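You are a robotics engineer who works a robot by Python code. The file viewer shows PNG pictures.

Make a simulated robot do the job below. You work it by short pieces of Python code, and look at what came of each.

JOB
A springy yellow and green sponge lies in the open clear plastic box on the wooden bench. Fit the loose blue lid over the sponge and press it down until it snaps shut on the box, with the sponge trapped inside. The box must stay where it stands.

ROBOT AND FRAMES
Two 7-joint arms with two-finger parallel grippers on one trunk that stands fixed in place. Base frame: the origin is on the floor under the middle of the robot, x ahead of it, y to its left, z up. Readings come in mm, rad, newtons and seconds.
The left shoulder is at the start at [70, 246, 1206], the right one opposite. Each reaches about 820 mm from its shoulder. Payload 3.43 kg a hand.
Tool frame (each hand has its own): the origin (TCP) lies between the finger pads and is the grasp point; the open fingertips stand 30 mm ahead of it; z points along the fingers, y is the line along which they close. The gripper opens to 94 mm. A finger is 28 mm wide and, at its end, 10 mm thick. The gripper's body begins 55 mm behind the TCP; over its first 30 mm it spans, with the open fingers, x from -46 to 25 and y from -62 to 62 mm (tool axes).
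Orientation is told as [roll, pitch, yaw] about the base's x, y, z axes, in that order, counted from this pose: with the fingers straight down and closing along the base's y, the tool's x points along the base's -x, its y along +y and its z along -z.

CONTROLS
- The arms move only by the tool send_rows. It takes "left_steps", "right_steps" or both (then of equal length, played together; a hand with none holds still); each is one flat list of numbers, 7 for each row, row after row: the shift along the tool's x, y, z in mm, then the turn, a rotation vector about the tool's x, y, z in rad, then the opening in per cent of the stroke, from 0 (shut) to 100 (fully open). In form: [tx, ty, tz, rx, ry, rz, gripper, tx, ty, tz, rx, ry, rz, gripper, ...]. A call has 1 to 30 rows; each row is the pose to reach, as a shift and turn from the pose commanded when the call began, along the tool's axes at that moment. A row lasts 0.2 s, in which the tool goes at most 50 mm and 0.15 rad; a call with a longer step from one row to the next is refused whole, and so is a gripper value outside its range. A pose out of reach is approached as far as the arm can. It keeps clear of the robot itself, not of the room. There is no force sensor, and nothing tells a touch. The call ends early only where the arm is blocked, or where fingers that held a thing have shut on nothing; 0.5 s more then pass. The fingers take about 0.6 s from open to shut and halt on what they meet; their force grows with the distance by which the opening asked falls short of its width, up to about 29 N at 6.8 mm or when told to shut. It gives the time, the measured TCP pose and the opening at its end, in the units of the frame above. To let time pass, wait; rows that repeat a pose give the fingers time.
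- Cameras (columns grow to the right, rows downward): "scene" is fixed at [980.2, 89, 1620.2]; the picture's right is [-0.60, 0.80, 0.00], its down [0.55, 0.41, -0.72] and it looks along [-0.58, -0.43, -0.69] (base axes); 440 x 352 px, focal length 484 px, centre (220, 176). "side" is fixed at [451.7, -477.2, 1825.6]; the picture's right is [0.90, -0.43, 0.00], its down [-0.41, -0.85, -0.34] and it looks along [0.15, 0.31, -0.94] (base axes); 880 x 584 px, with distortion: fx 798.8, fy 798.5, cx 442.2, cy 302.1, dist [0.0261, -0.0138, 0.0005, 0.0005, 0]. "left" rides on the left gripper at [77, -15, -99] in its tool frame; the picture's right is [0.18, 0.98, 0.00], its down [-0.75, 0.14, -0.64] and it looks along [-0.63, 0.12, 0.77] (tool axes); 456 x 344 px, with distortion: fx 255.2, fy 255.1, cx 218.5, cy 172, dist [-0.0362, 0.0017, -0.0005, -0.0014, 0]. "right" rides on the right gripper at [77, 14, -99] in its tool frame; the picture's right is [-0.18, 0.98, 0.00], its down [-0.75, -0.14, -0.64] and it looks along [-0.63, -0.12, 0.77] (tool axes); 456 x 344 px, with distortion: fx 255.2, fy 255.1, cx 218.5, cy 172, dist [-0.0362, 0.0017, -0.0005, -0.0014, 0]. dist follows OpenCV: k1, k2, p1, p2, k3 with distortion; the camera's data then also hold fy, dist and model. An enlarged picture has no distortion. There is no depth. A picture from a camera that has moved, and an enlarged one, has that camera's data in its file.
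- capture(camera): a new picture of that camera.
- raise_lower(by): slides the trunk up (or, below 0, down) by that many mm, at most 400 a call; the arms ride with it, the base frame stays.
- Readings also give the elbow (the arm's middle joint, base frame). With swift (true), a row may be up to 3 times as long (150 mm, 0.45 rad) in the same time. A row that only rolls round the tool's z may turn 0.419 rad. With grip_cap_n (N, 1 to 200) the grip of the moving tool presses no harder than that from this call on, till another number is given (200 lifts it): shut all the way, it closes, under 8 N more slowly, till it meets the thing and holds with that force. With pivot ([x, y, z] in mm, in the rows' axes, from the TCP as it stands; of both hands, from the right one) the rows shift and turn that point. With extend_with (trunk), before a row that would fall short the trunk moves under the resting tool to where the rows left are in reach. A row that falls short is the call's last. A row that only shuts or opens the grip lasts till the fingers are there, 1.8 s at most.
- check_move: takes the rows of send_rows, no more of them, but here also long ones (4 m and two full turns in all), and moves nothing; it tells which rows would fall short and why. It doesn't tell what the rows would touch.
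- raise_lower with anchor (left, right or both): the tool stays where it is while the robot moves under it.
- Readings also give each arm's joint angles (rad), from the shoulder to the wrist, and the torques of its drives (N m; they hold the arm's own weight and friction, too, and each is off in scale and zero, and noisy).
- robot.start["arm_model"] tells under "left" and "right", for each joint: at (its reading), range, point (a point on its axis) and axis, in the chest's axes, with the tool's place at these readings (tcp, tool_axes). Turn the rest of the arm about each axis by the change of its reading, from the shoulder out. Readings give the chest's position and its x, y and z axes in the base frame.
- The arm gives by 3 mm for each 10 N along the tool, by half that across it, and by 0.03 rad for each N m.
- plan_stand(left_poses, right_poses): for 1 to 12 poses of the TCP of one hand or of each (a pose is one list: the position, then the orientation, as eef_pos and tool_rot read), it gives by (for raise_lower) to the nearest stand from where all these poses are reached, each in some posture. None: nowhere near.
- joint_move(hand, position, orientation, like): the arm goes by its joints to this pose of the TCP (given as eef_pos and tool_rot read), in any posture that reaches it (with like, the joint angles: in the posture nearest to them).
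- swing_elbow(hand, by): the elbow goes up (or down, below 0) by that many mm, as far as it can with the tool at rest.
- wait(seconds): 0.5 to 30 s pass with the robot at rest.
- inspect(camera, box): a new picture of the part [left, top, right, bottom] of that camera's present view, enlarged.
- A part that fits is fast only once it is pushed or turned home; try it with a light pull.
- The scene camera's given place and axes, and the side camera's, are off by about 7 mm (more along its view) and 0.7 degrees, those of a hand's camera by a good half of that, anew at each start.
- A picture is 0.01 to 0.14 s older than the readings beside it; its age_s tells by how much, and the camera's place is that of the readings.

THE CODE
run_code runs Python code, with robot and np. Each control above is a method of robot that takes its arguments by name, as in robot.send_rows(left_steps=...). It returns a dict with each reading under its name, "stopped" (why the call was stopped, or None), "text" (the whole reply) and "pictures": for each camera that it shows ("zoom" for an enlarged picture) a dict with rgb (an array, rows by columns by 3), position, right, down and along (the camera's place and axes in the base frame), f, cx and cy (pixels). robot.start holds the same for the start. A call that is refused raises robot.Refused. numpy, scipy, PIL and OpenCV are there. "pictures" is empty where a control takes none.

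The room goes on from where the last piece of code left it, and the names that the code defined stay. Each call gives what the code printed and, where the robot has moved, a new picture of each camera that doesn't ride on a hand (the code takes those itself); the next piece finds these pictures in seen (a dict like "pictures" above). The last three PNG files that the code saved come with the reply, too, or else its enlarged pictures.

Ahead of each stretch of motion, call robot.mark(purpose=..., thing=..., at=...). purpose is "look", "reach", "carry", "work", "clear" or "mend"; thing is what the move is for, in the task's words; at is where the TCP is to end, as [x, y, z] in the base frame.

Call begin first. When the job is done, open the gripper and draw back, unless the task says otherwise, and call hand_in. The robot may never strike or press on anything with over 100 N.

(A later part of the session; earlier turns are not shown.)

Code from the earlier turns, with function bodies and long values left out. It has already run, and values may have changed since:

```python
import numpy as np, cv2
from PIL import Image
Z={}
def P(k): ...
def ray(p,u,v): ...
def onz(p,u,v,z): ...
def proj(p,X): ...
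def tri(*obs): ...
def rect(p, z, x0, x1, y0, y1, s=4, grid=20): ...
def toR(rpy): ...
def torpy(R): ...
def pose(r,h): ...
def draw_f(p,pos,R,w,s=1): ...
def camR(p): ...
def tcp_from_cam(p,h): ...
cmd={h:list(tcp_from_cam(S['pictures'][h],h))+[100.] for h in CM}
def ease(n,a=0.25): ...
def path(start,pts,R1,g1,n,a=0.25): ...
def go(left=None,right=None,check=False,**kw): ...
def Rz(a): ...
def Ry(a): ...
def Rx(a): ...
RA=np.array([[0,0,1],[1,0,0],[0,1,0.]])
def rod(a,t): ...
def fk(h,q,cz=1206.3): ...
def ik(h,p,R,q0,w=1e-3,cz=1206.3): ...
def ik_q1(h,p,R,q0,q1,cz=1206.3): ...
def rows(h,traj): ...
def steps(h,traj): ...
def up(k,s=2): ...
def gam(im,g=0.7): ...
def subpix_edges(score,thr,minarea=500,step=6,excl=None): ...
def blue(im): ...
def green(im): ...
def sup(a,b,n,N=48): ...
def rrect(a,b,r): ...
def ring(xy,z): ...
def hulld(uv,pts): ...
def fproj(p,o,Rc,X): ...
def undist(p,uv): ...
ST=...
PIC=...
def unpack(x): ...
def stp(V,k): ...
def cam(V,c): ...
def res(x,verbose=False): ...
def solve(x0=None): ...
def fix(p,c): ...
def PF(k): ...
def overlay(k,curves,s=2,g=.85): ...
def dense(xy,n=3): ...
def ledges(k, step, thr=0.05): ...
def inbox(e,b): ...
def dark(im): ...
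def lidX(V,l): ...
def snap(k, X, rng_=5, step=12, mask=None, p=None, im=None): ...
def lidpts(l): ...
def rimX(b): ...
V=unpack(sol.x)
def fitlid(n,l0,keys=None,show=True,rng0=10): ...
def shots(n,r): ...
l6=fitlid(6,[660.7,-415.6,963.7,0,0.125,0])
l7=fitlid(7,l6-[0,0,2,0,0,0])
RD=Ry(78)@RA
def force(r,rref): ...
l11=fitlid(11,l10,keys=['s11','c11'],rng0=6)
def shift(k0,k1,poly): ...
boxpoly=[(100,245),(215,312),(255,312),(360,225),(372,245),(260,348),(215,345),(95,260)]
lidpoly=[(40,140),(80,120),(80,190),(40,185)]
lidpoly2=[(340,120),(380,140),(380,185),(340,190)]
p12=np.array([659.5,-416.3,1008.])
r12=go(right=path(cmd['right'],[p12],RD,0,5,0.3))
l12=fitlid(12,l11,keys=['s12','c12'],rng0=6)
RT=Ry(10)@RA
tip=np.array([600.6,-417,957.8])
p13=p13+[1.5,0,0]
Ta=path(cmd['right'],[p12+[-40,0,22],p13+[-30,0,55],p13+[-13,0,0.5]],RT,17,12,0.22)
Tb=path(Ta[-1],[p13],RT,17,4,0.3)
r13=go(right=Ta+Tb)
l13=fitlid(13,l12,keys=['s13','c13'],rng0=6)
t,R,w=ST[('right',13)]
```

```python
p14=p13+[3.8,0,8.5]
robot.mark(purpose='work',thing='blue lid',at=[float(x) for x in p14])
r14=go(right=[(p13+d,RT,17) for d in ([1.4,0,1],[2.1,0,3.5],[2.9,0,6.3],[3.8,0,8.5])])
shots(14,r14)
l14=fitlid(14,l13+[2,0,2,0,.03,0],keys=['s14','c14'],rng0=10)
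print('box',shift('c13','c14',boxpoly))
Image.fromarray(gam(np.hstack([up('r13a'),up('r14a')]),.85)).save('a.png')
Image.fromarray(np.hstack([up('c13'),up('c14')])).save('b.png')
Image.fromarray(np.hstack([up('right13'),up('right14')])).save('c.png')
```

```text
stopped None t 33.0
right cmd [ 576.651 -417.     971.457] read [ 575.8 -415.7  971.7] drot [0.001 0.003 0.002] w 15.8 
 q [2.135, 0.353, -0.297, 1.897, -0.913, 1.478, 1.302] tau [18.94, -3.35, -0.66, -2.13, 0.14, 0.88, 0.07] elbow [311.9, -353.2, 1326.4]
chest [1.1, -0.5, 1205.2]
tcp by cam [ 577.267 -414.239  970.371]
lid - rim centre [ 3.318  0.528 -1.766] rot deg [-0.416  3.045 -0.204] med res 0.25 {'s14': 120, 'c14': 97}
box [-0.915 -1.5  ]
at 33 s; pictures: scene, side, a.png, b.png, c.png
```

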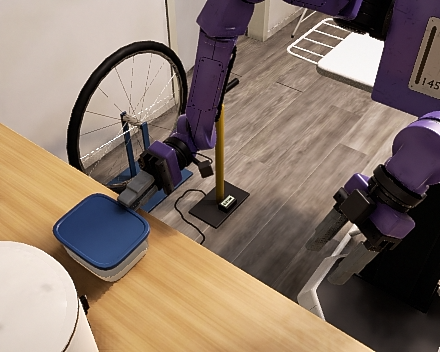

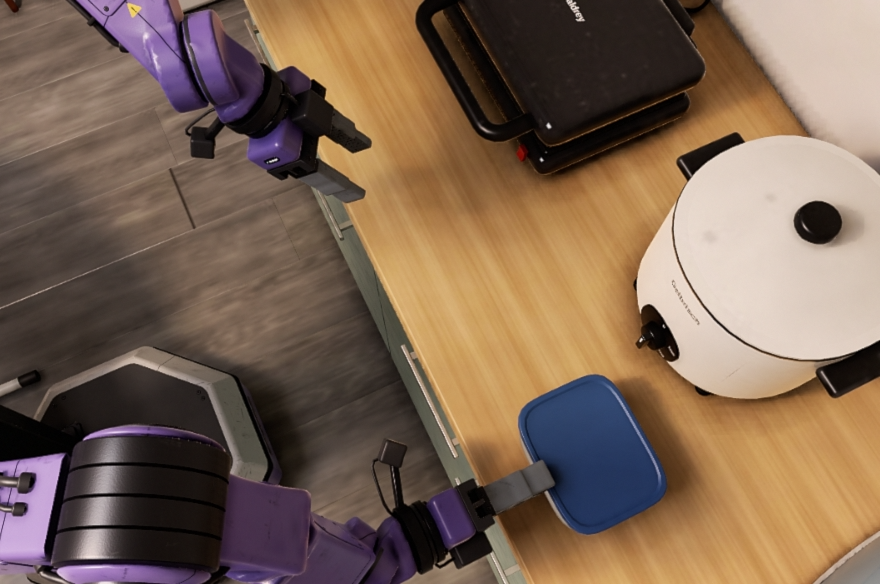

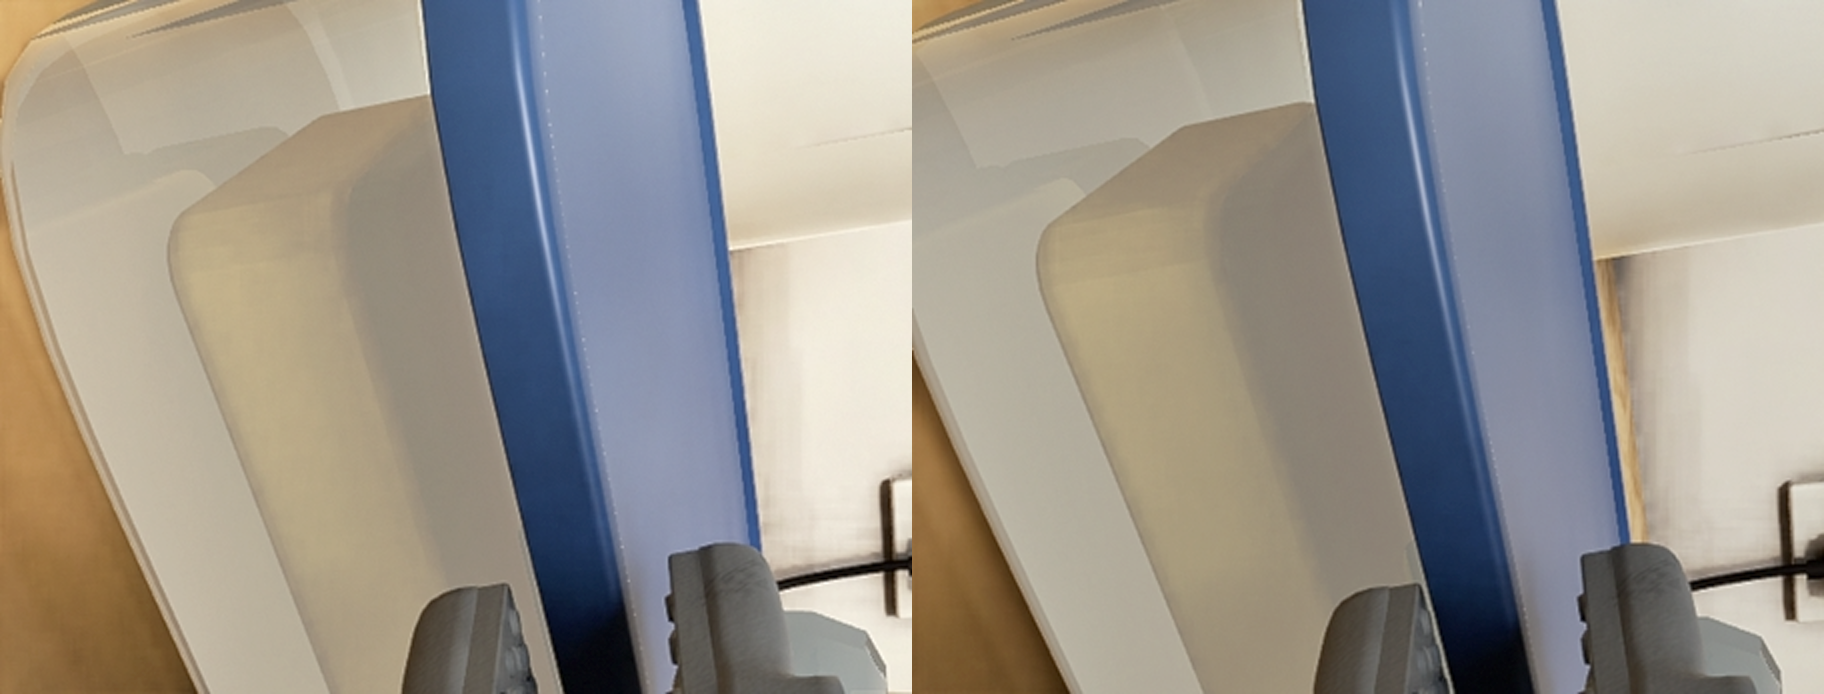

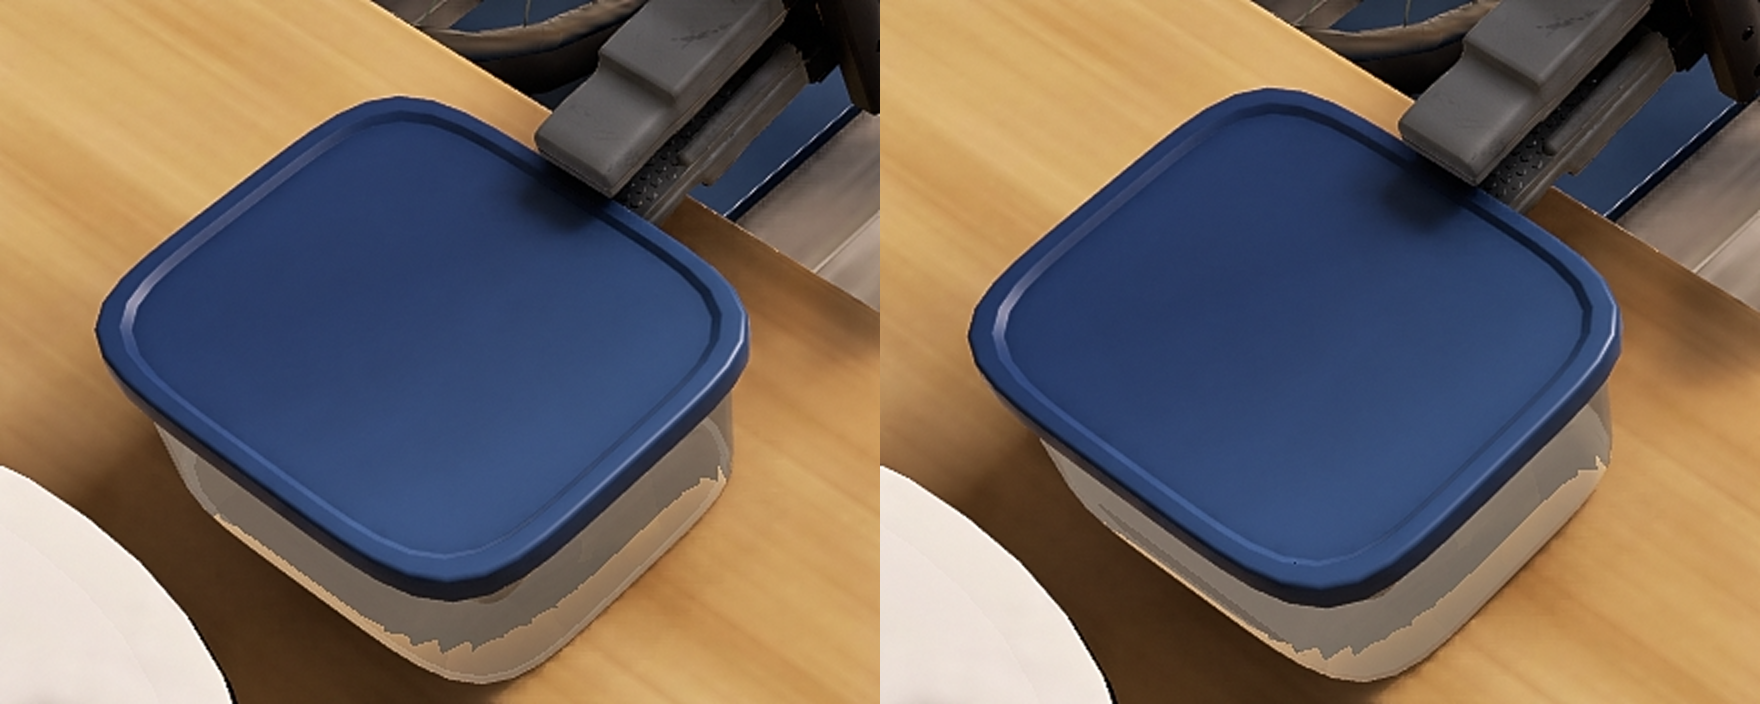

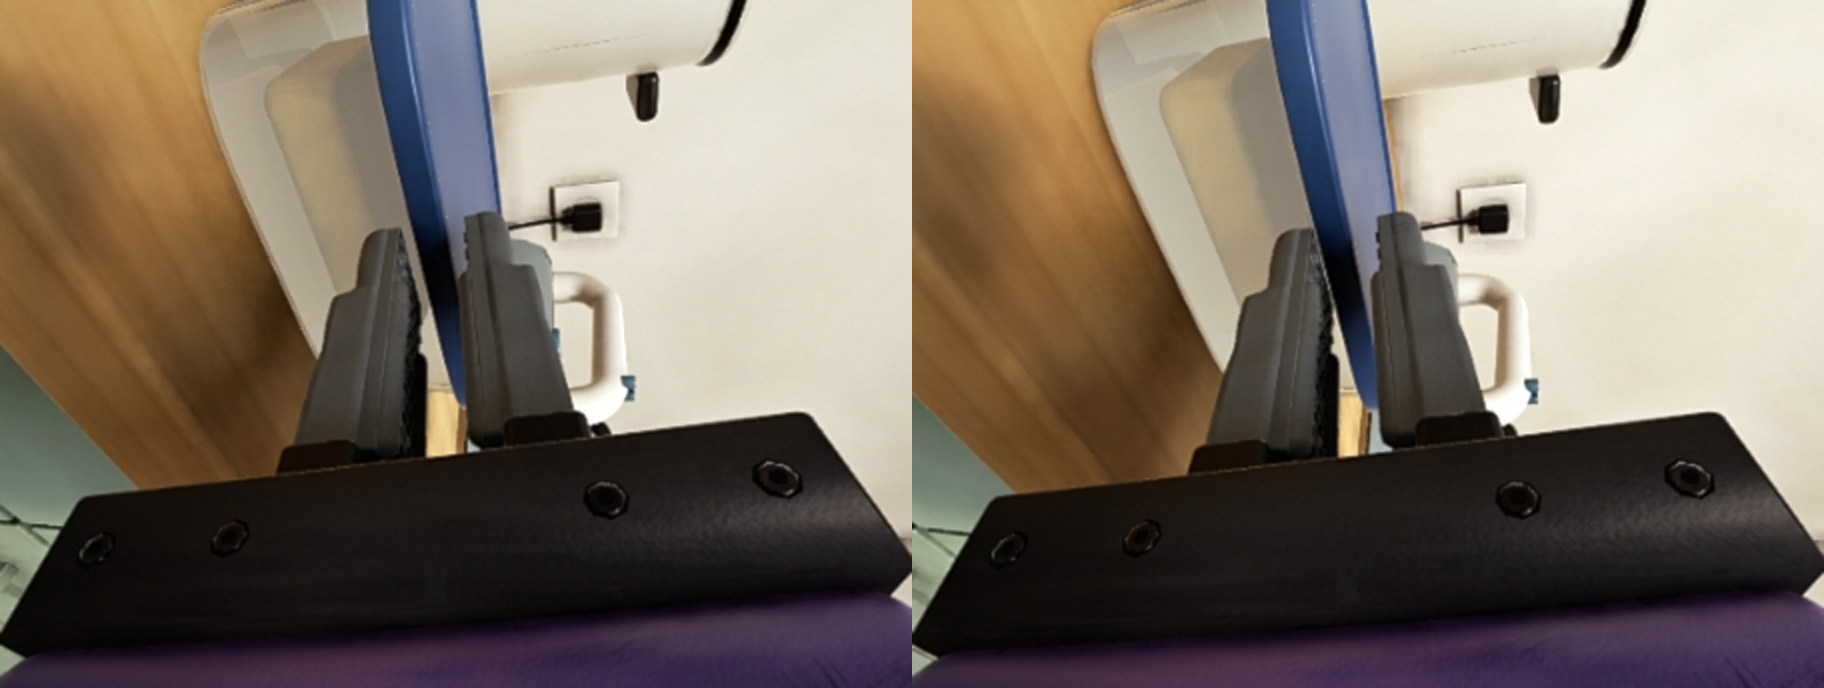

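```python
Z['r14c']=robot.inspect(camera='right',box=[170,85,246,142]);PIC['r14c']=('right',14)
Z['s14c']=robot.inspect(camera='side',box=[470,425,617,522]);PIC['s14c']='side'
Z['c14c']=robot.inspect(camera='scene',box=[90,172,163,230]);PIC['c14c']='scene'
t,R,w=ST[('right',14)]
tipe=lambda s:np.array([t+R@[x,s*(w/2+.86),29.7] for x in np.linspace(-13.6,13.6,7)])
cur=[(tipe(1),(255,0,0)),(tipe(-1),(0,255,0)),(dense(lidX(V,l14)[:64],6),(255,255,0))]
Image.fromarray(overlay('r14c',cur)).save('a.png');Image.fromarray(overlay('s14c',cur)).save('b.png');Image.fromarray(overlay('c14c',cur)).save('c.png')
print(tipe(-1)[3],lidX(V,l14)[32])
```

```text
[ 604.216 -414.906  957.161] [ 600.912 -414.878  958.87 ]
at 33 s; pictures: a.png, b.png, c.png
```

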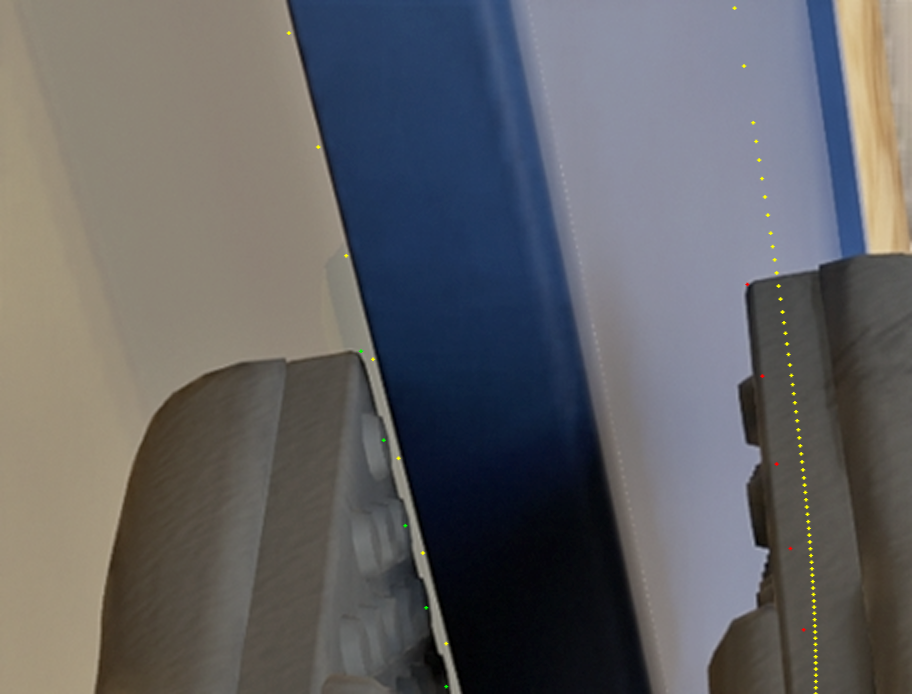

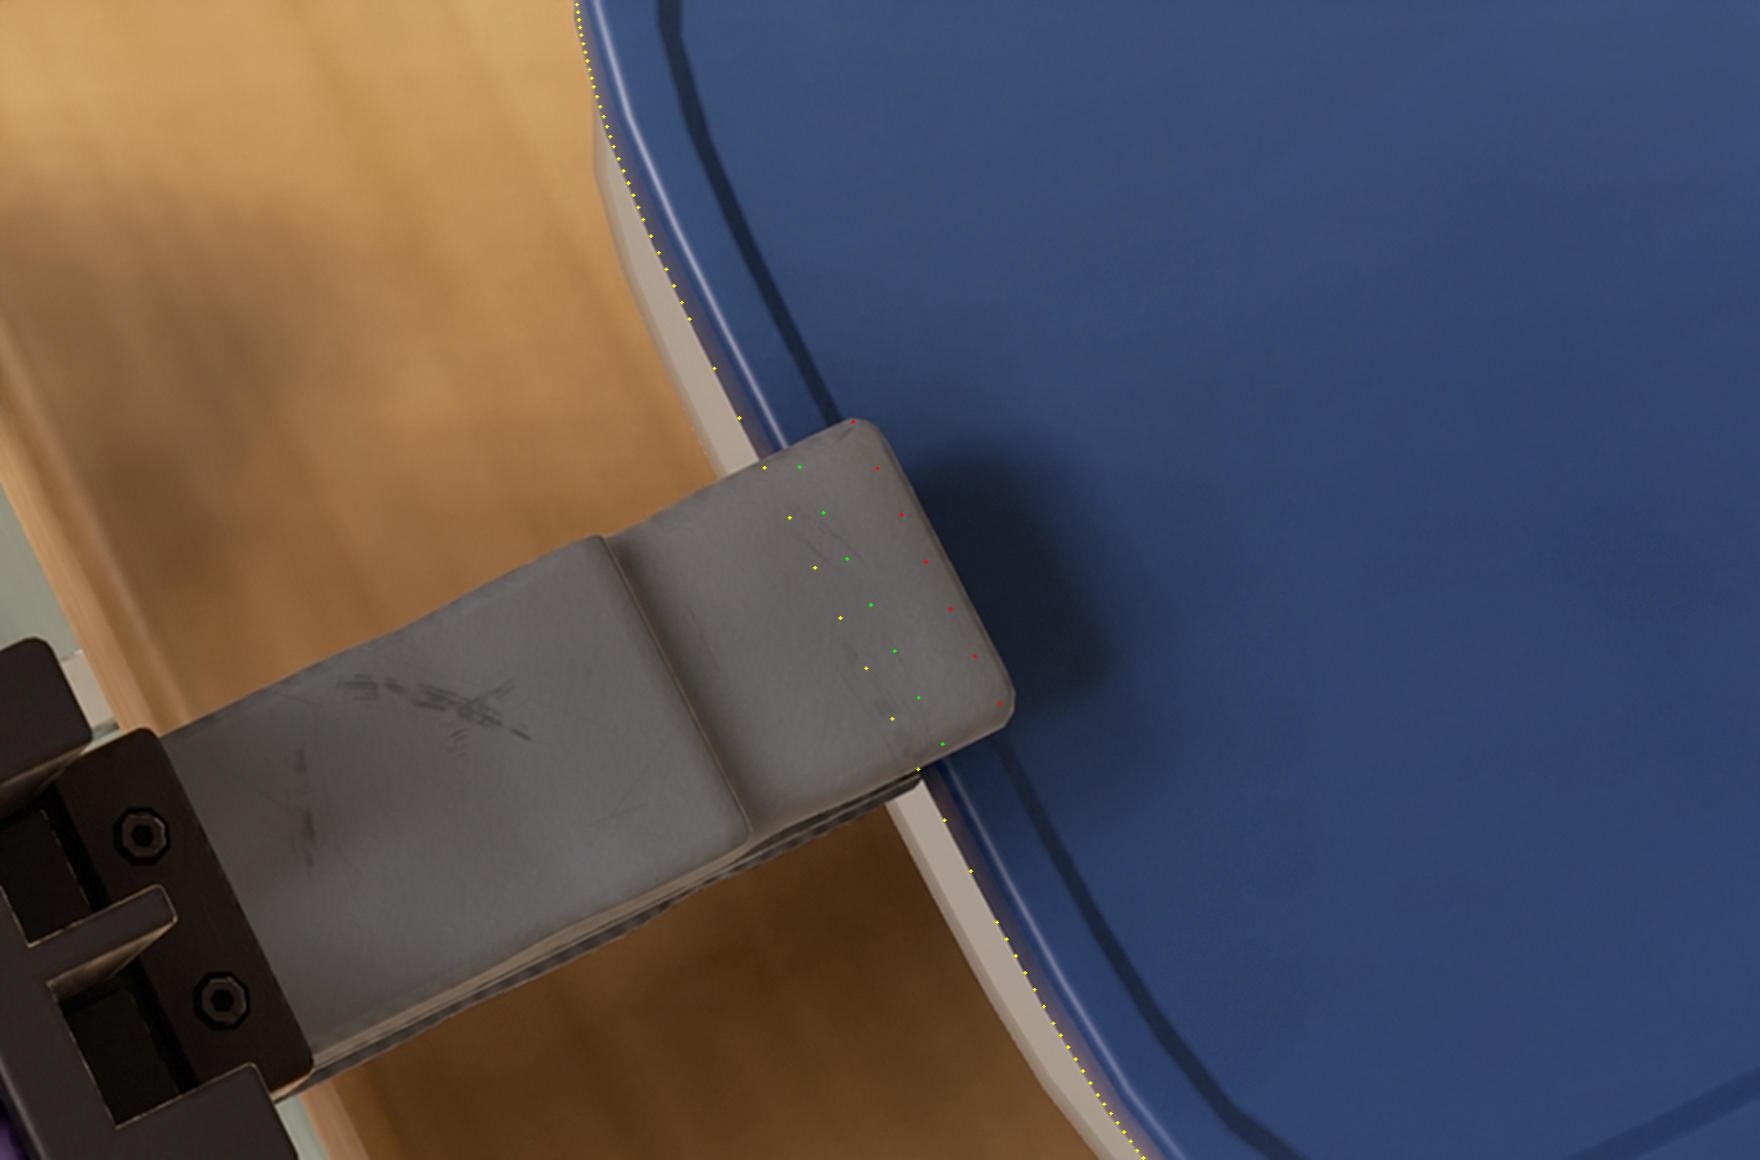

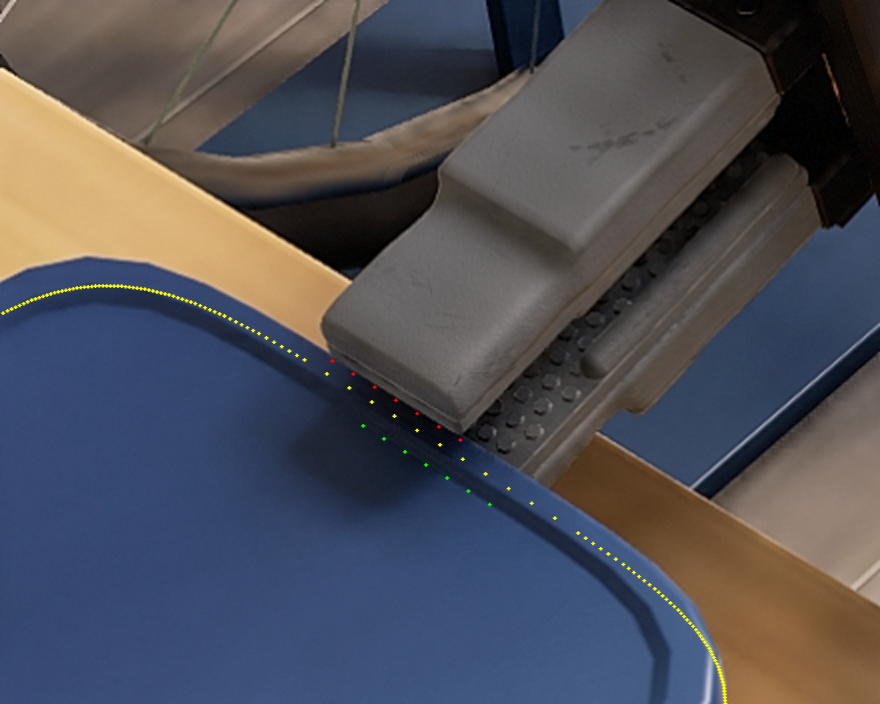

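```python
for n,l in ((6,l6),(7,l7),(13,l13),(14,l14)):
    k=f'r{n}a';p=PF(k);t,R,w=stp(V,('right',n))
    X=lidX(V,l);e=snap(k,X,14,5,lambda a:200<a[1]<290)
    e=e[e[:,0]<np.median(e[:,0])-10] if np.ptp(e[:,0])>60 else e
    zt=((X[32]-t)@R)[2]
    o=[]
    for u,v in e:
        a,d=ray(p,u,v);a=(a-t)@R;d=d@R;o.append(a+d*(zt-a[2])/d[2])
    o=np.array(o);o=o[o[:,1]<0]
    print(n,'depth',round(29.7-zt,1),'x range',o[:,0].min().round(),o[:,0].max().round(),'skirt above pad',(np.median(o[:,1])+w/2).round(2))
```

```text
6 depth 14.5 x range 30.0 37.0 skirt above pad -0.3
7 depth 13.3 x range 21.0 37.0 skirt above pad 0.19
13 depth 1.2 x range 25.0 32.0 skirt above pad 2.22
14 depth 3.6 x range 27.0 34.0 skirt above pad 0.3
at 33 s; pictures: none, as the robot has not moved
```

```python
Ta=[(p13+d,RT,17) for d in ([3.0,0,6.5],[1.8,0,3.5],[0.3,0,1],[-4,0,0])]
pe=np.array([480,-417,1040.])
Tb=path(Ta[-1],[p13+[-55,0,0],pe],RT,17,9,0.25)
Tb=[(p,R,17+83*np.clip((i-2)/5,0,1)) for i,(p,R,g) in enumerate(Tb)]
print(np.array([np.r_[p+R@[0,-(g*.47+14),30],g] for p,R,g in Tb]))
c=go(right=Ta+Tb,check=True)
if 'every row' in c['text']:
    robot.mark(purpose='clear',thing='blue lid',at=[float(x) for x in pe])
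    r15=go(right=Ta+Tb)
    shots(15,r15)
    l15=fitlid(15,l13,keys=['s15','c15'],rng0=8)
    print('box px since before lid',shift('c6','c15',boxpoly))
```

```text
[[ 591.218 -417.     936.176   17.   ]
 [ 581.344 -417.     937.434   17.   ]
 [ 567.227 -417.     942.051   17.   ]
 [ 552.133 -417.     942.407   33.6  ]
 [ 537.616 -417.     946.145   50.2  ]
 [ 523.677 -417.     953.265   66.8  ]
 [ 510.48  -417.     963.485   83.4  ]
 [ 501.447 -417.     969.75   100.   ]
 [ 498.952 -417.     974.717  100.   ]]
every row is in reach
stopped None t 35.9
right cmd [ 480. -417. 1040.] read [ 480.5 -415.6 1036.9] drot [ 0.003  0.    -0.001] w 94.1 
 q [2.438, 0.29, -0.525, 2.304, -1.105, 1.667, 1.241] tau [14.51, -4.19, -1.33, -1.59, 0.06, 0.98, 0.0] elbow [268.8, -341.7, 1397.5]
chest [-0.8, -0.5, 1205.8]
tcp by cam [ 481.174 -412.468 1037.629]
lid - rim centre [ 1.179  1.007 -4.577] rot deg [-0.386  0.063 -0.792] med res 0.24 {'s15': 128, 'c15': 105}
box px since before lid [-0.312  2.25 ]
at 36 s; pictures: scene, side, a.png, b.png, c.png
```

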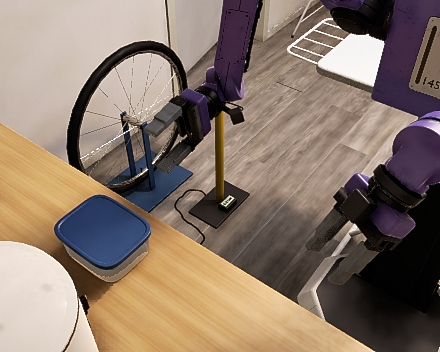

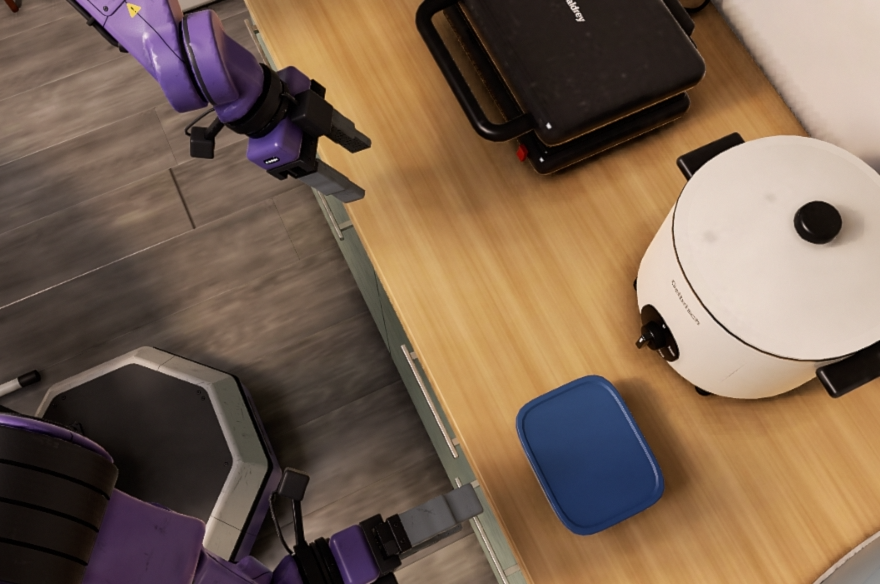

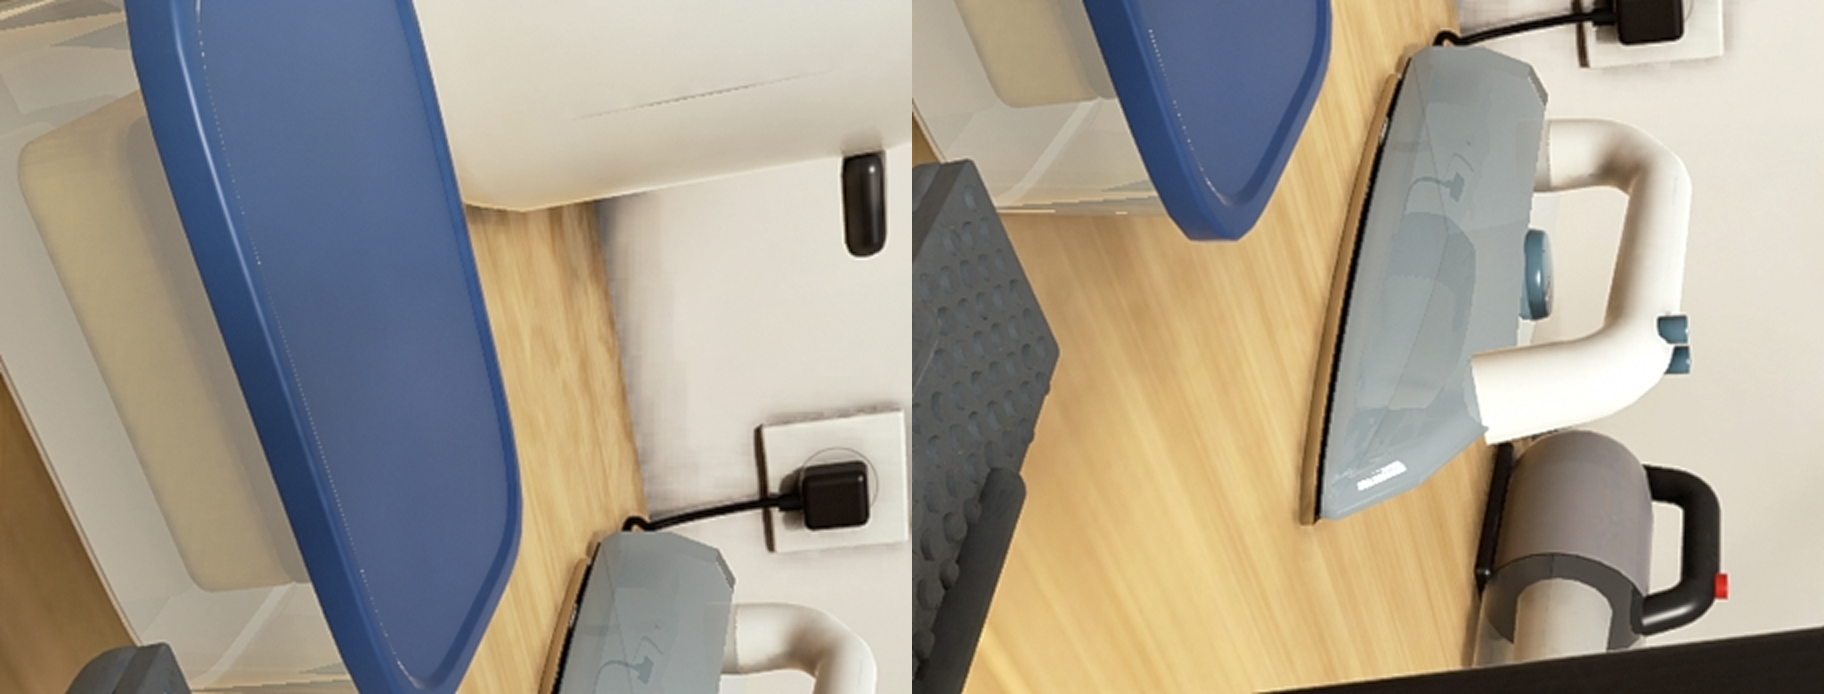

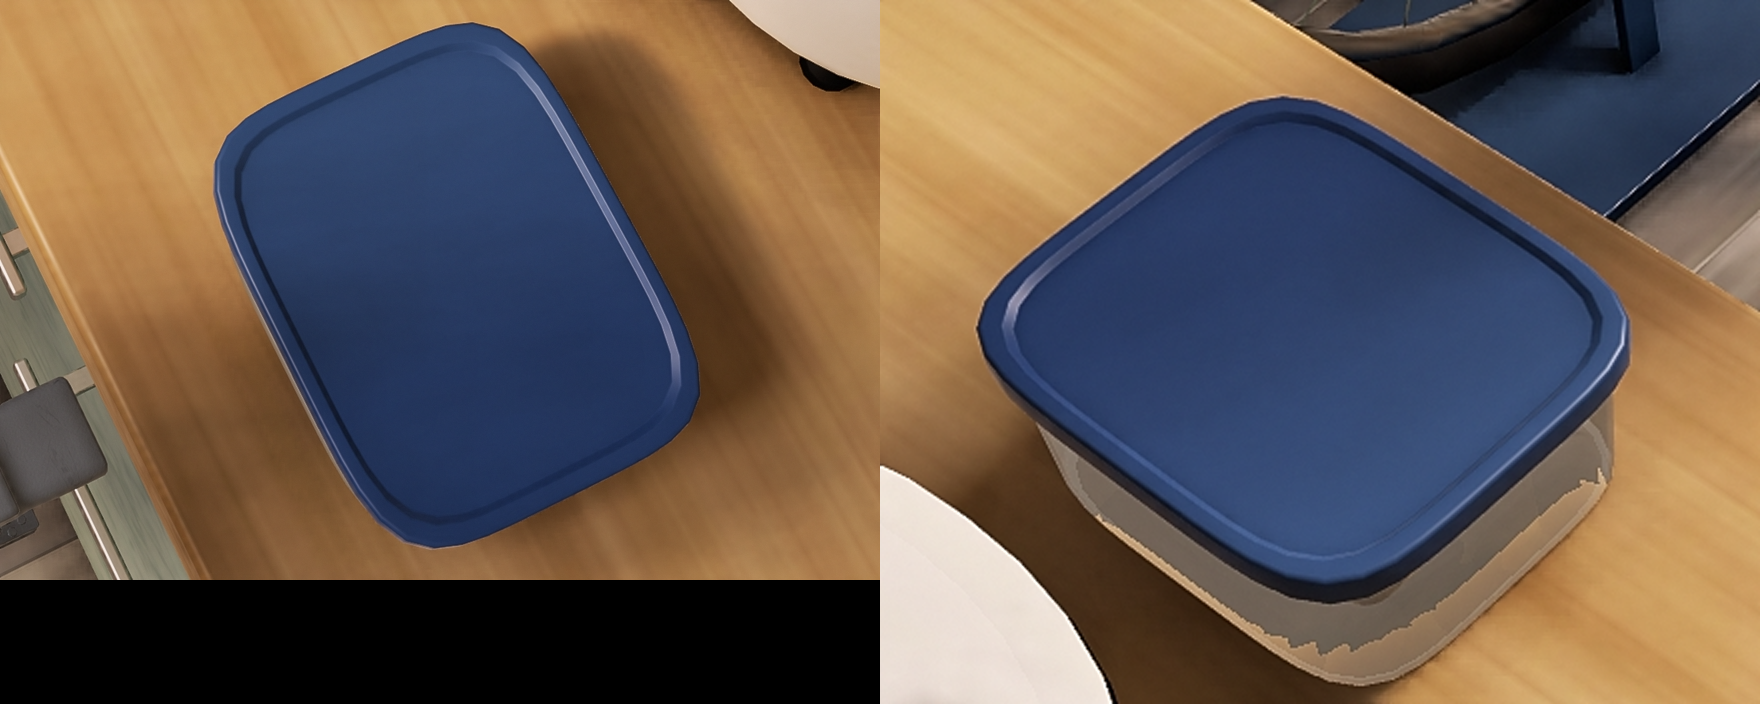

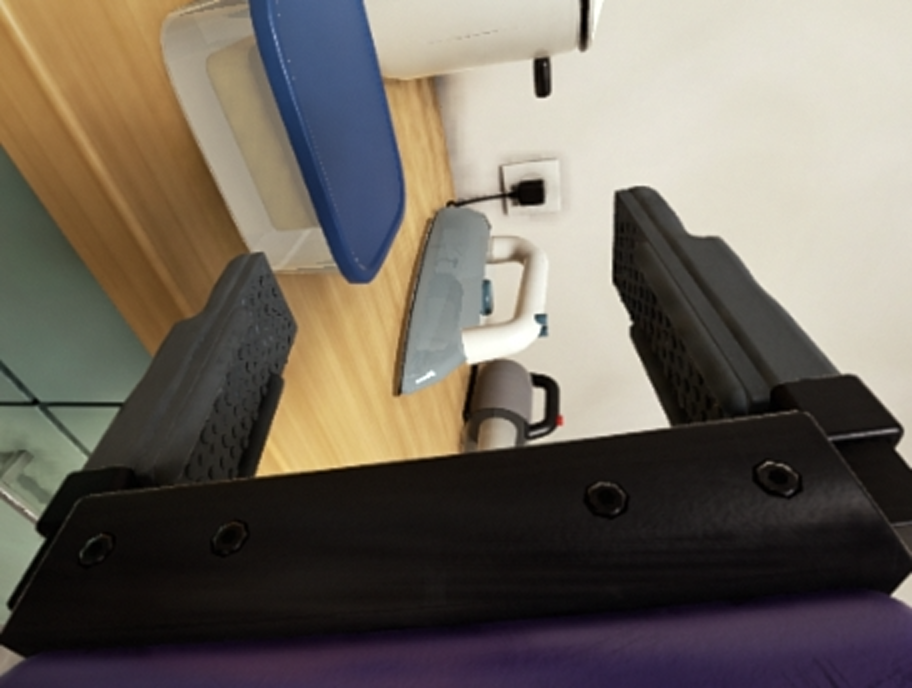

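Request:
hand_in()

```text
Handed in.
```

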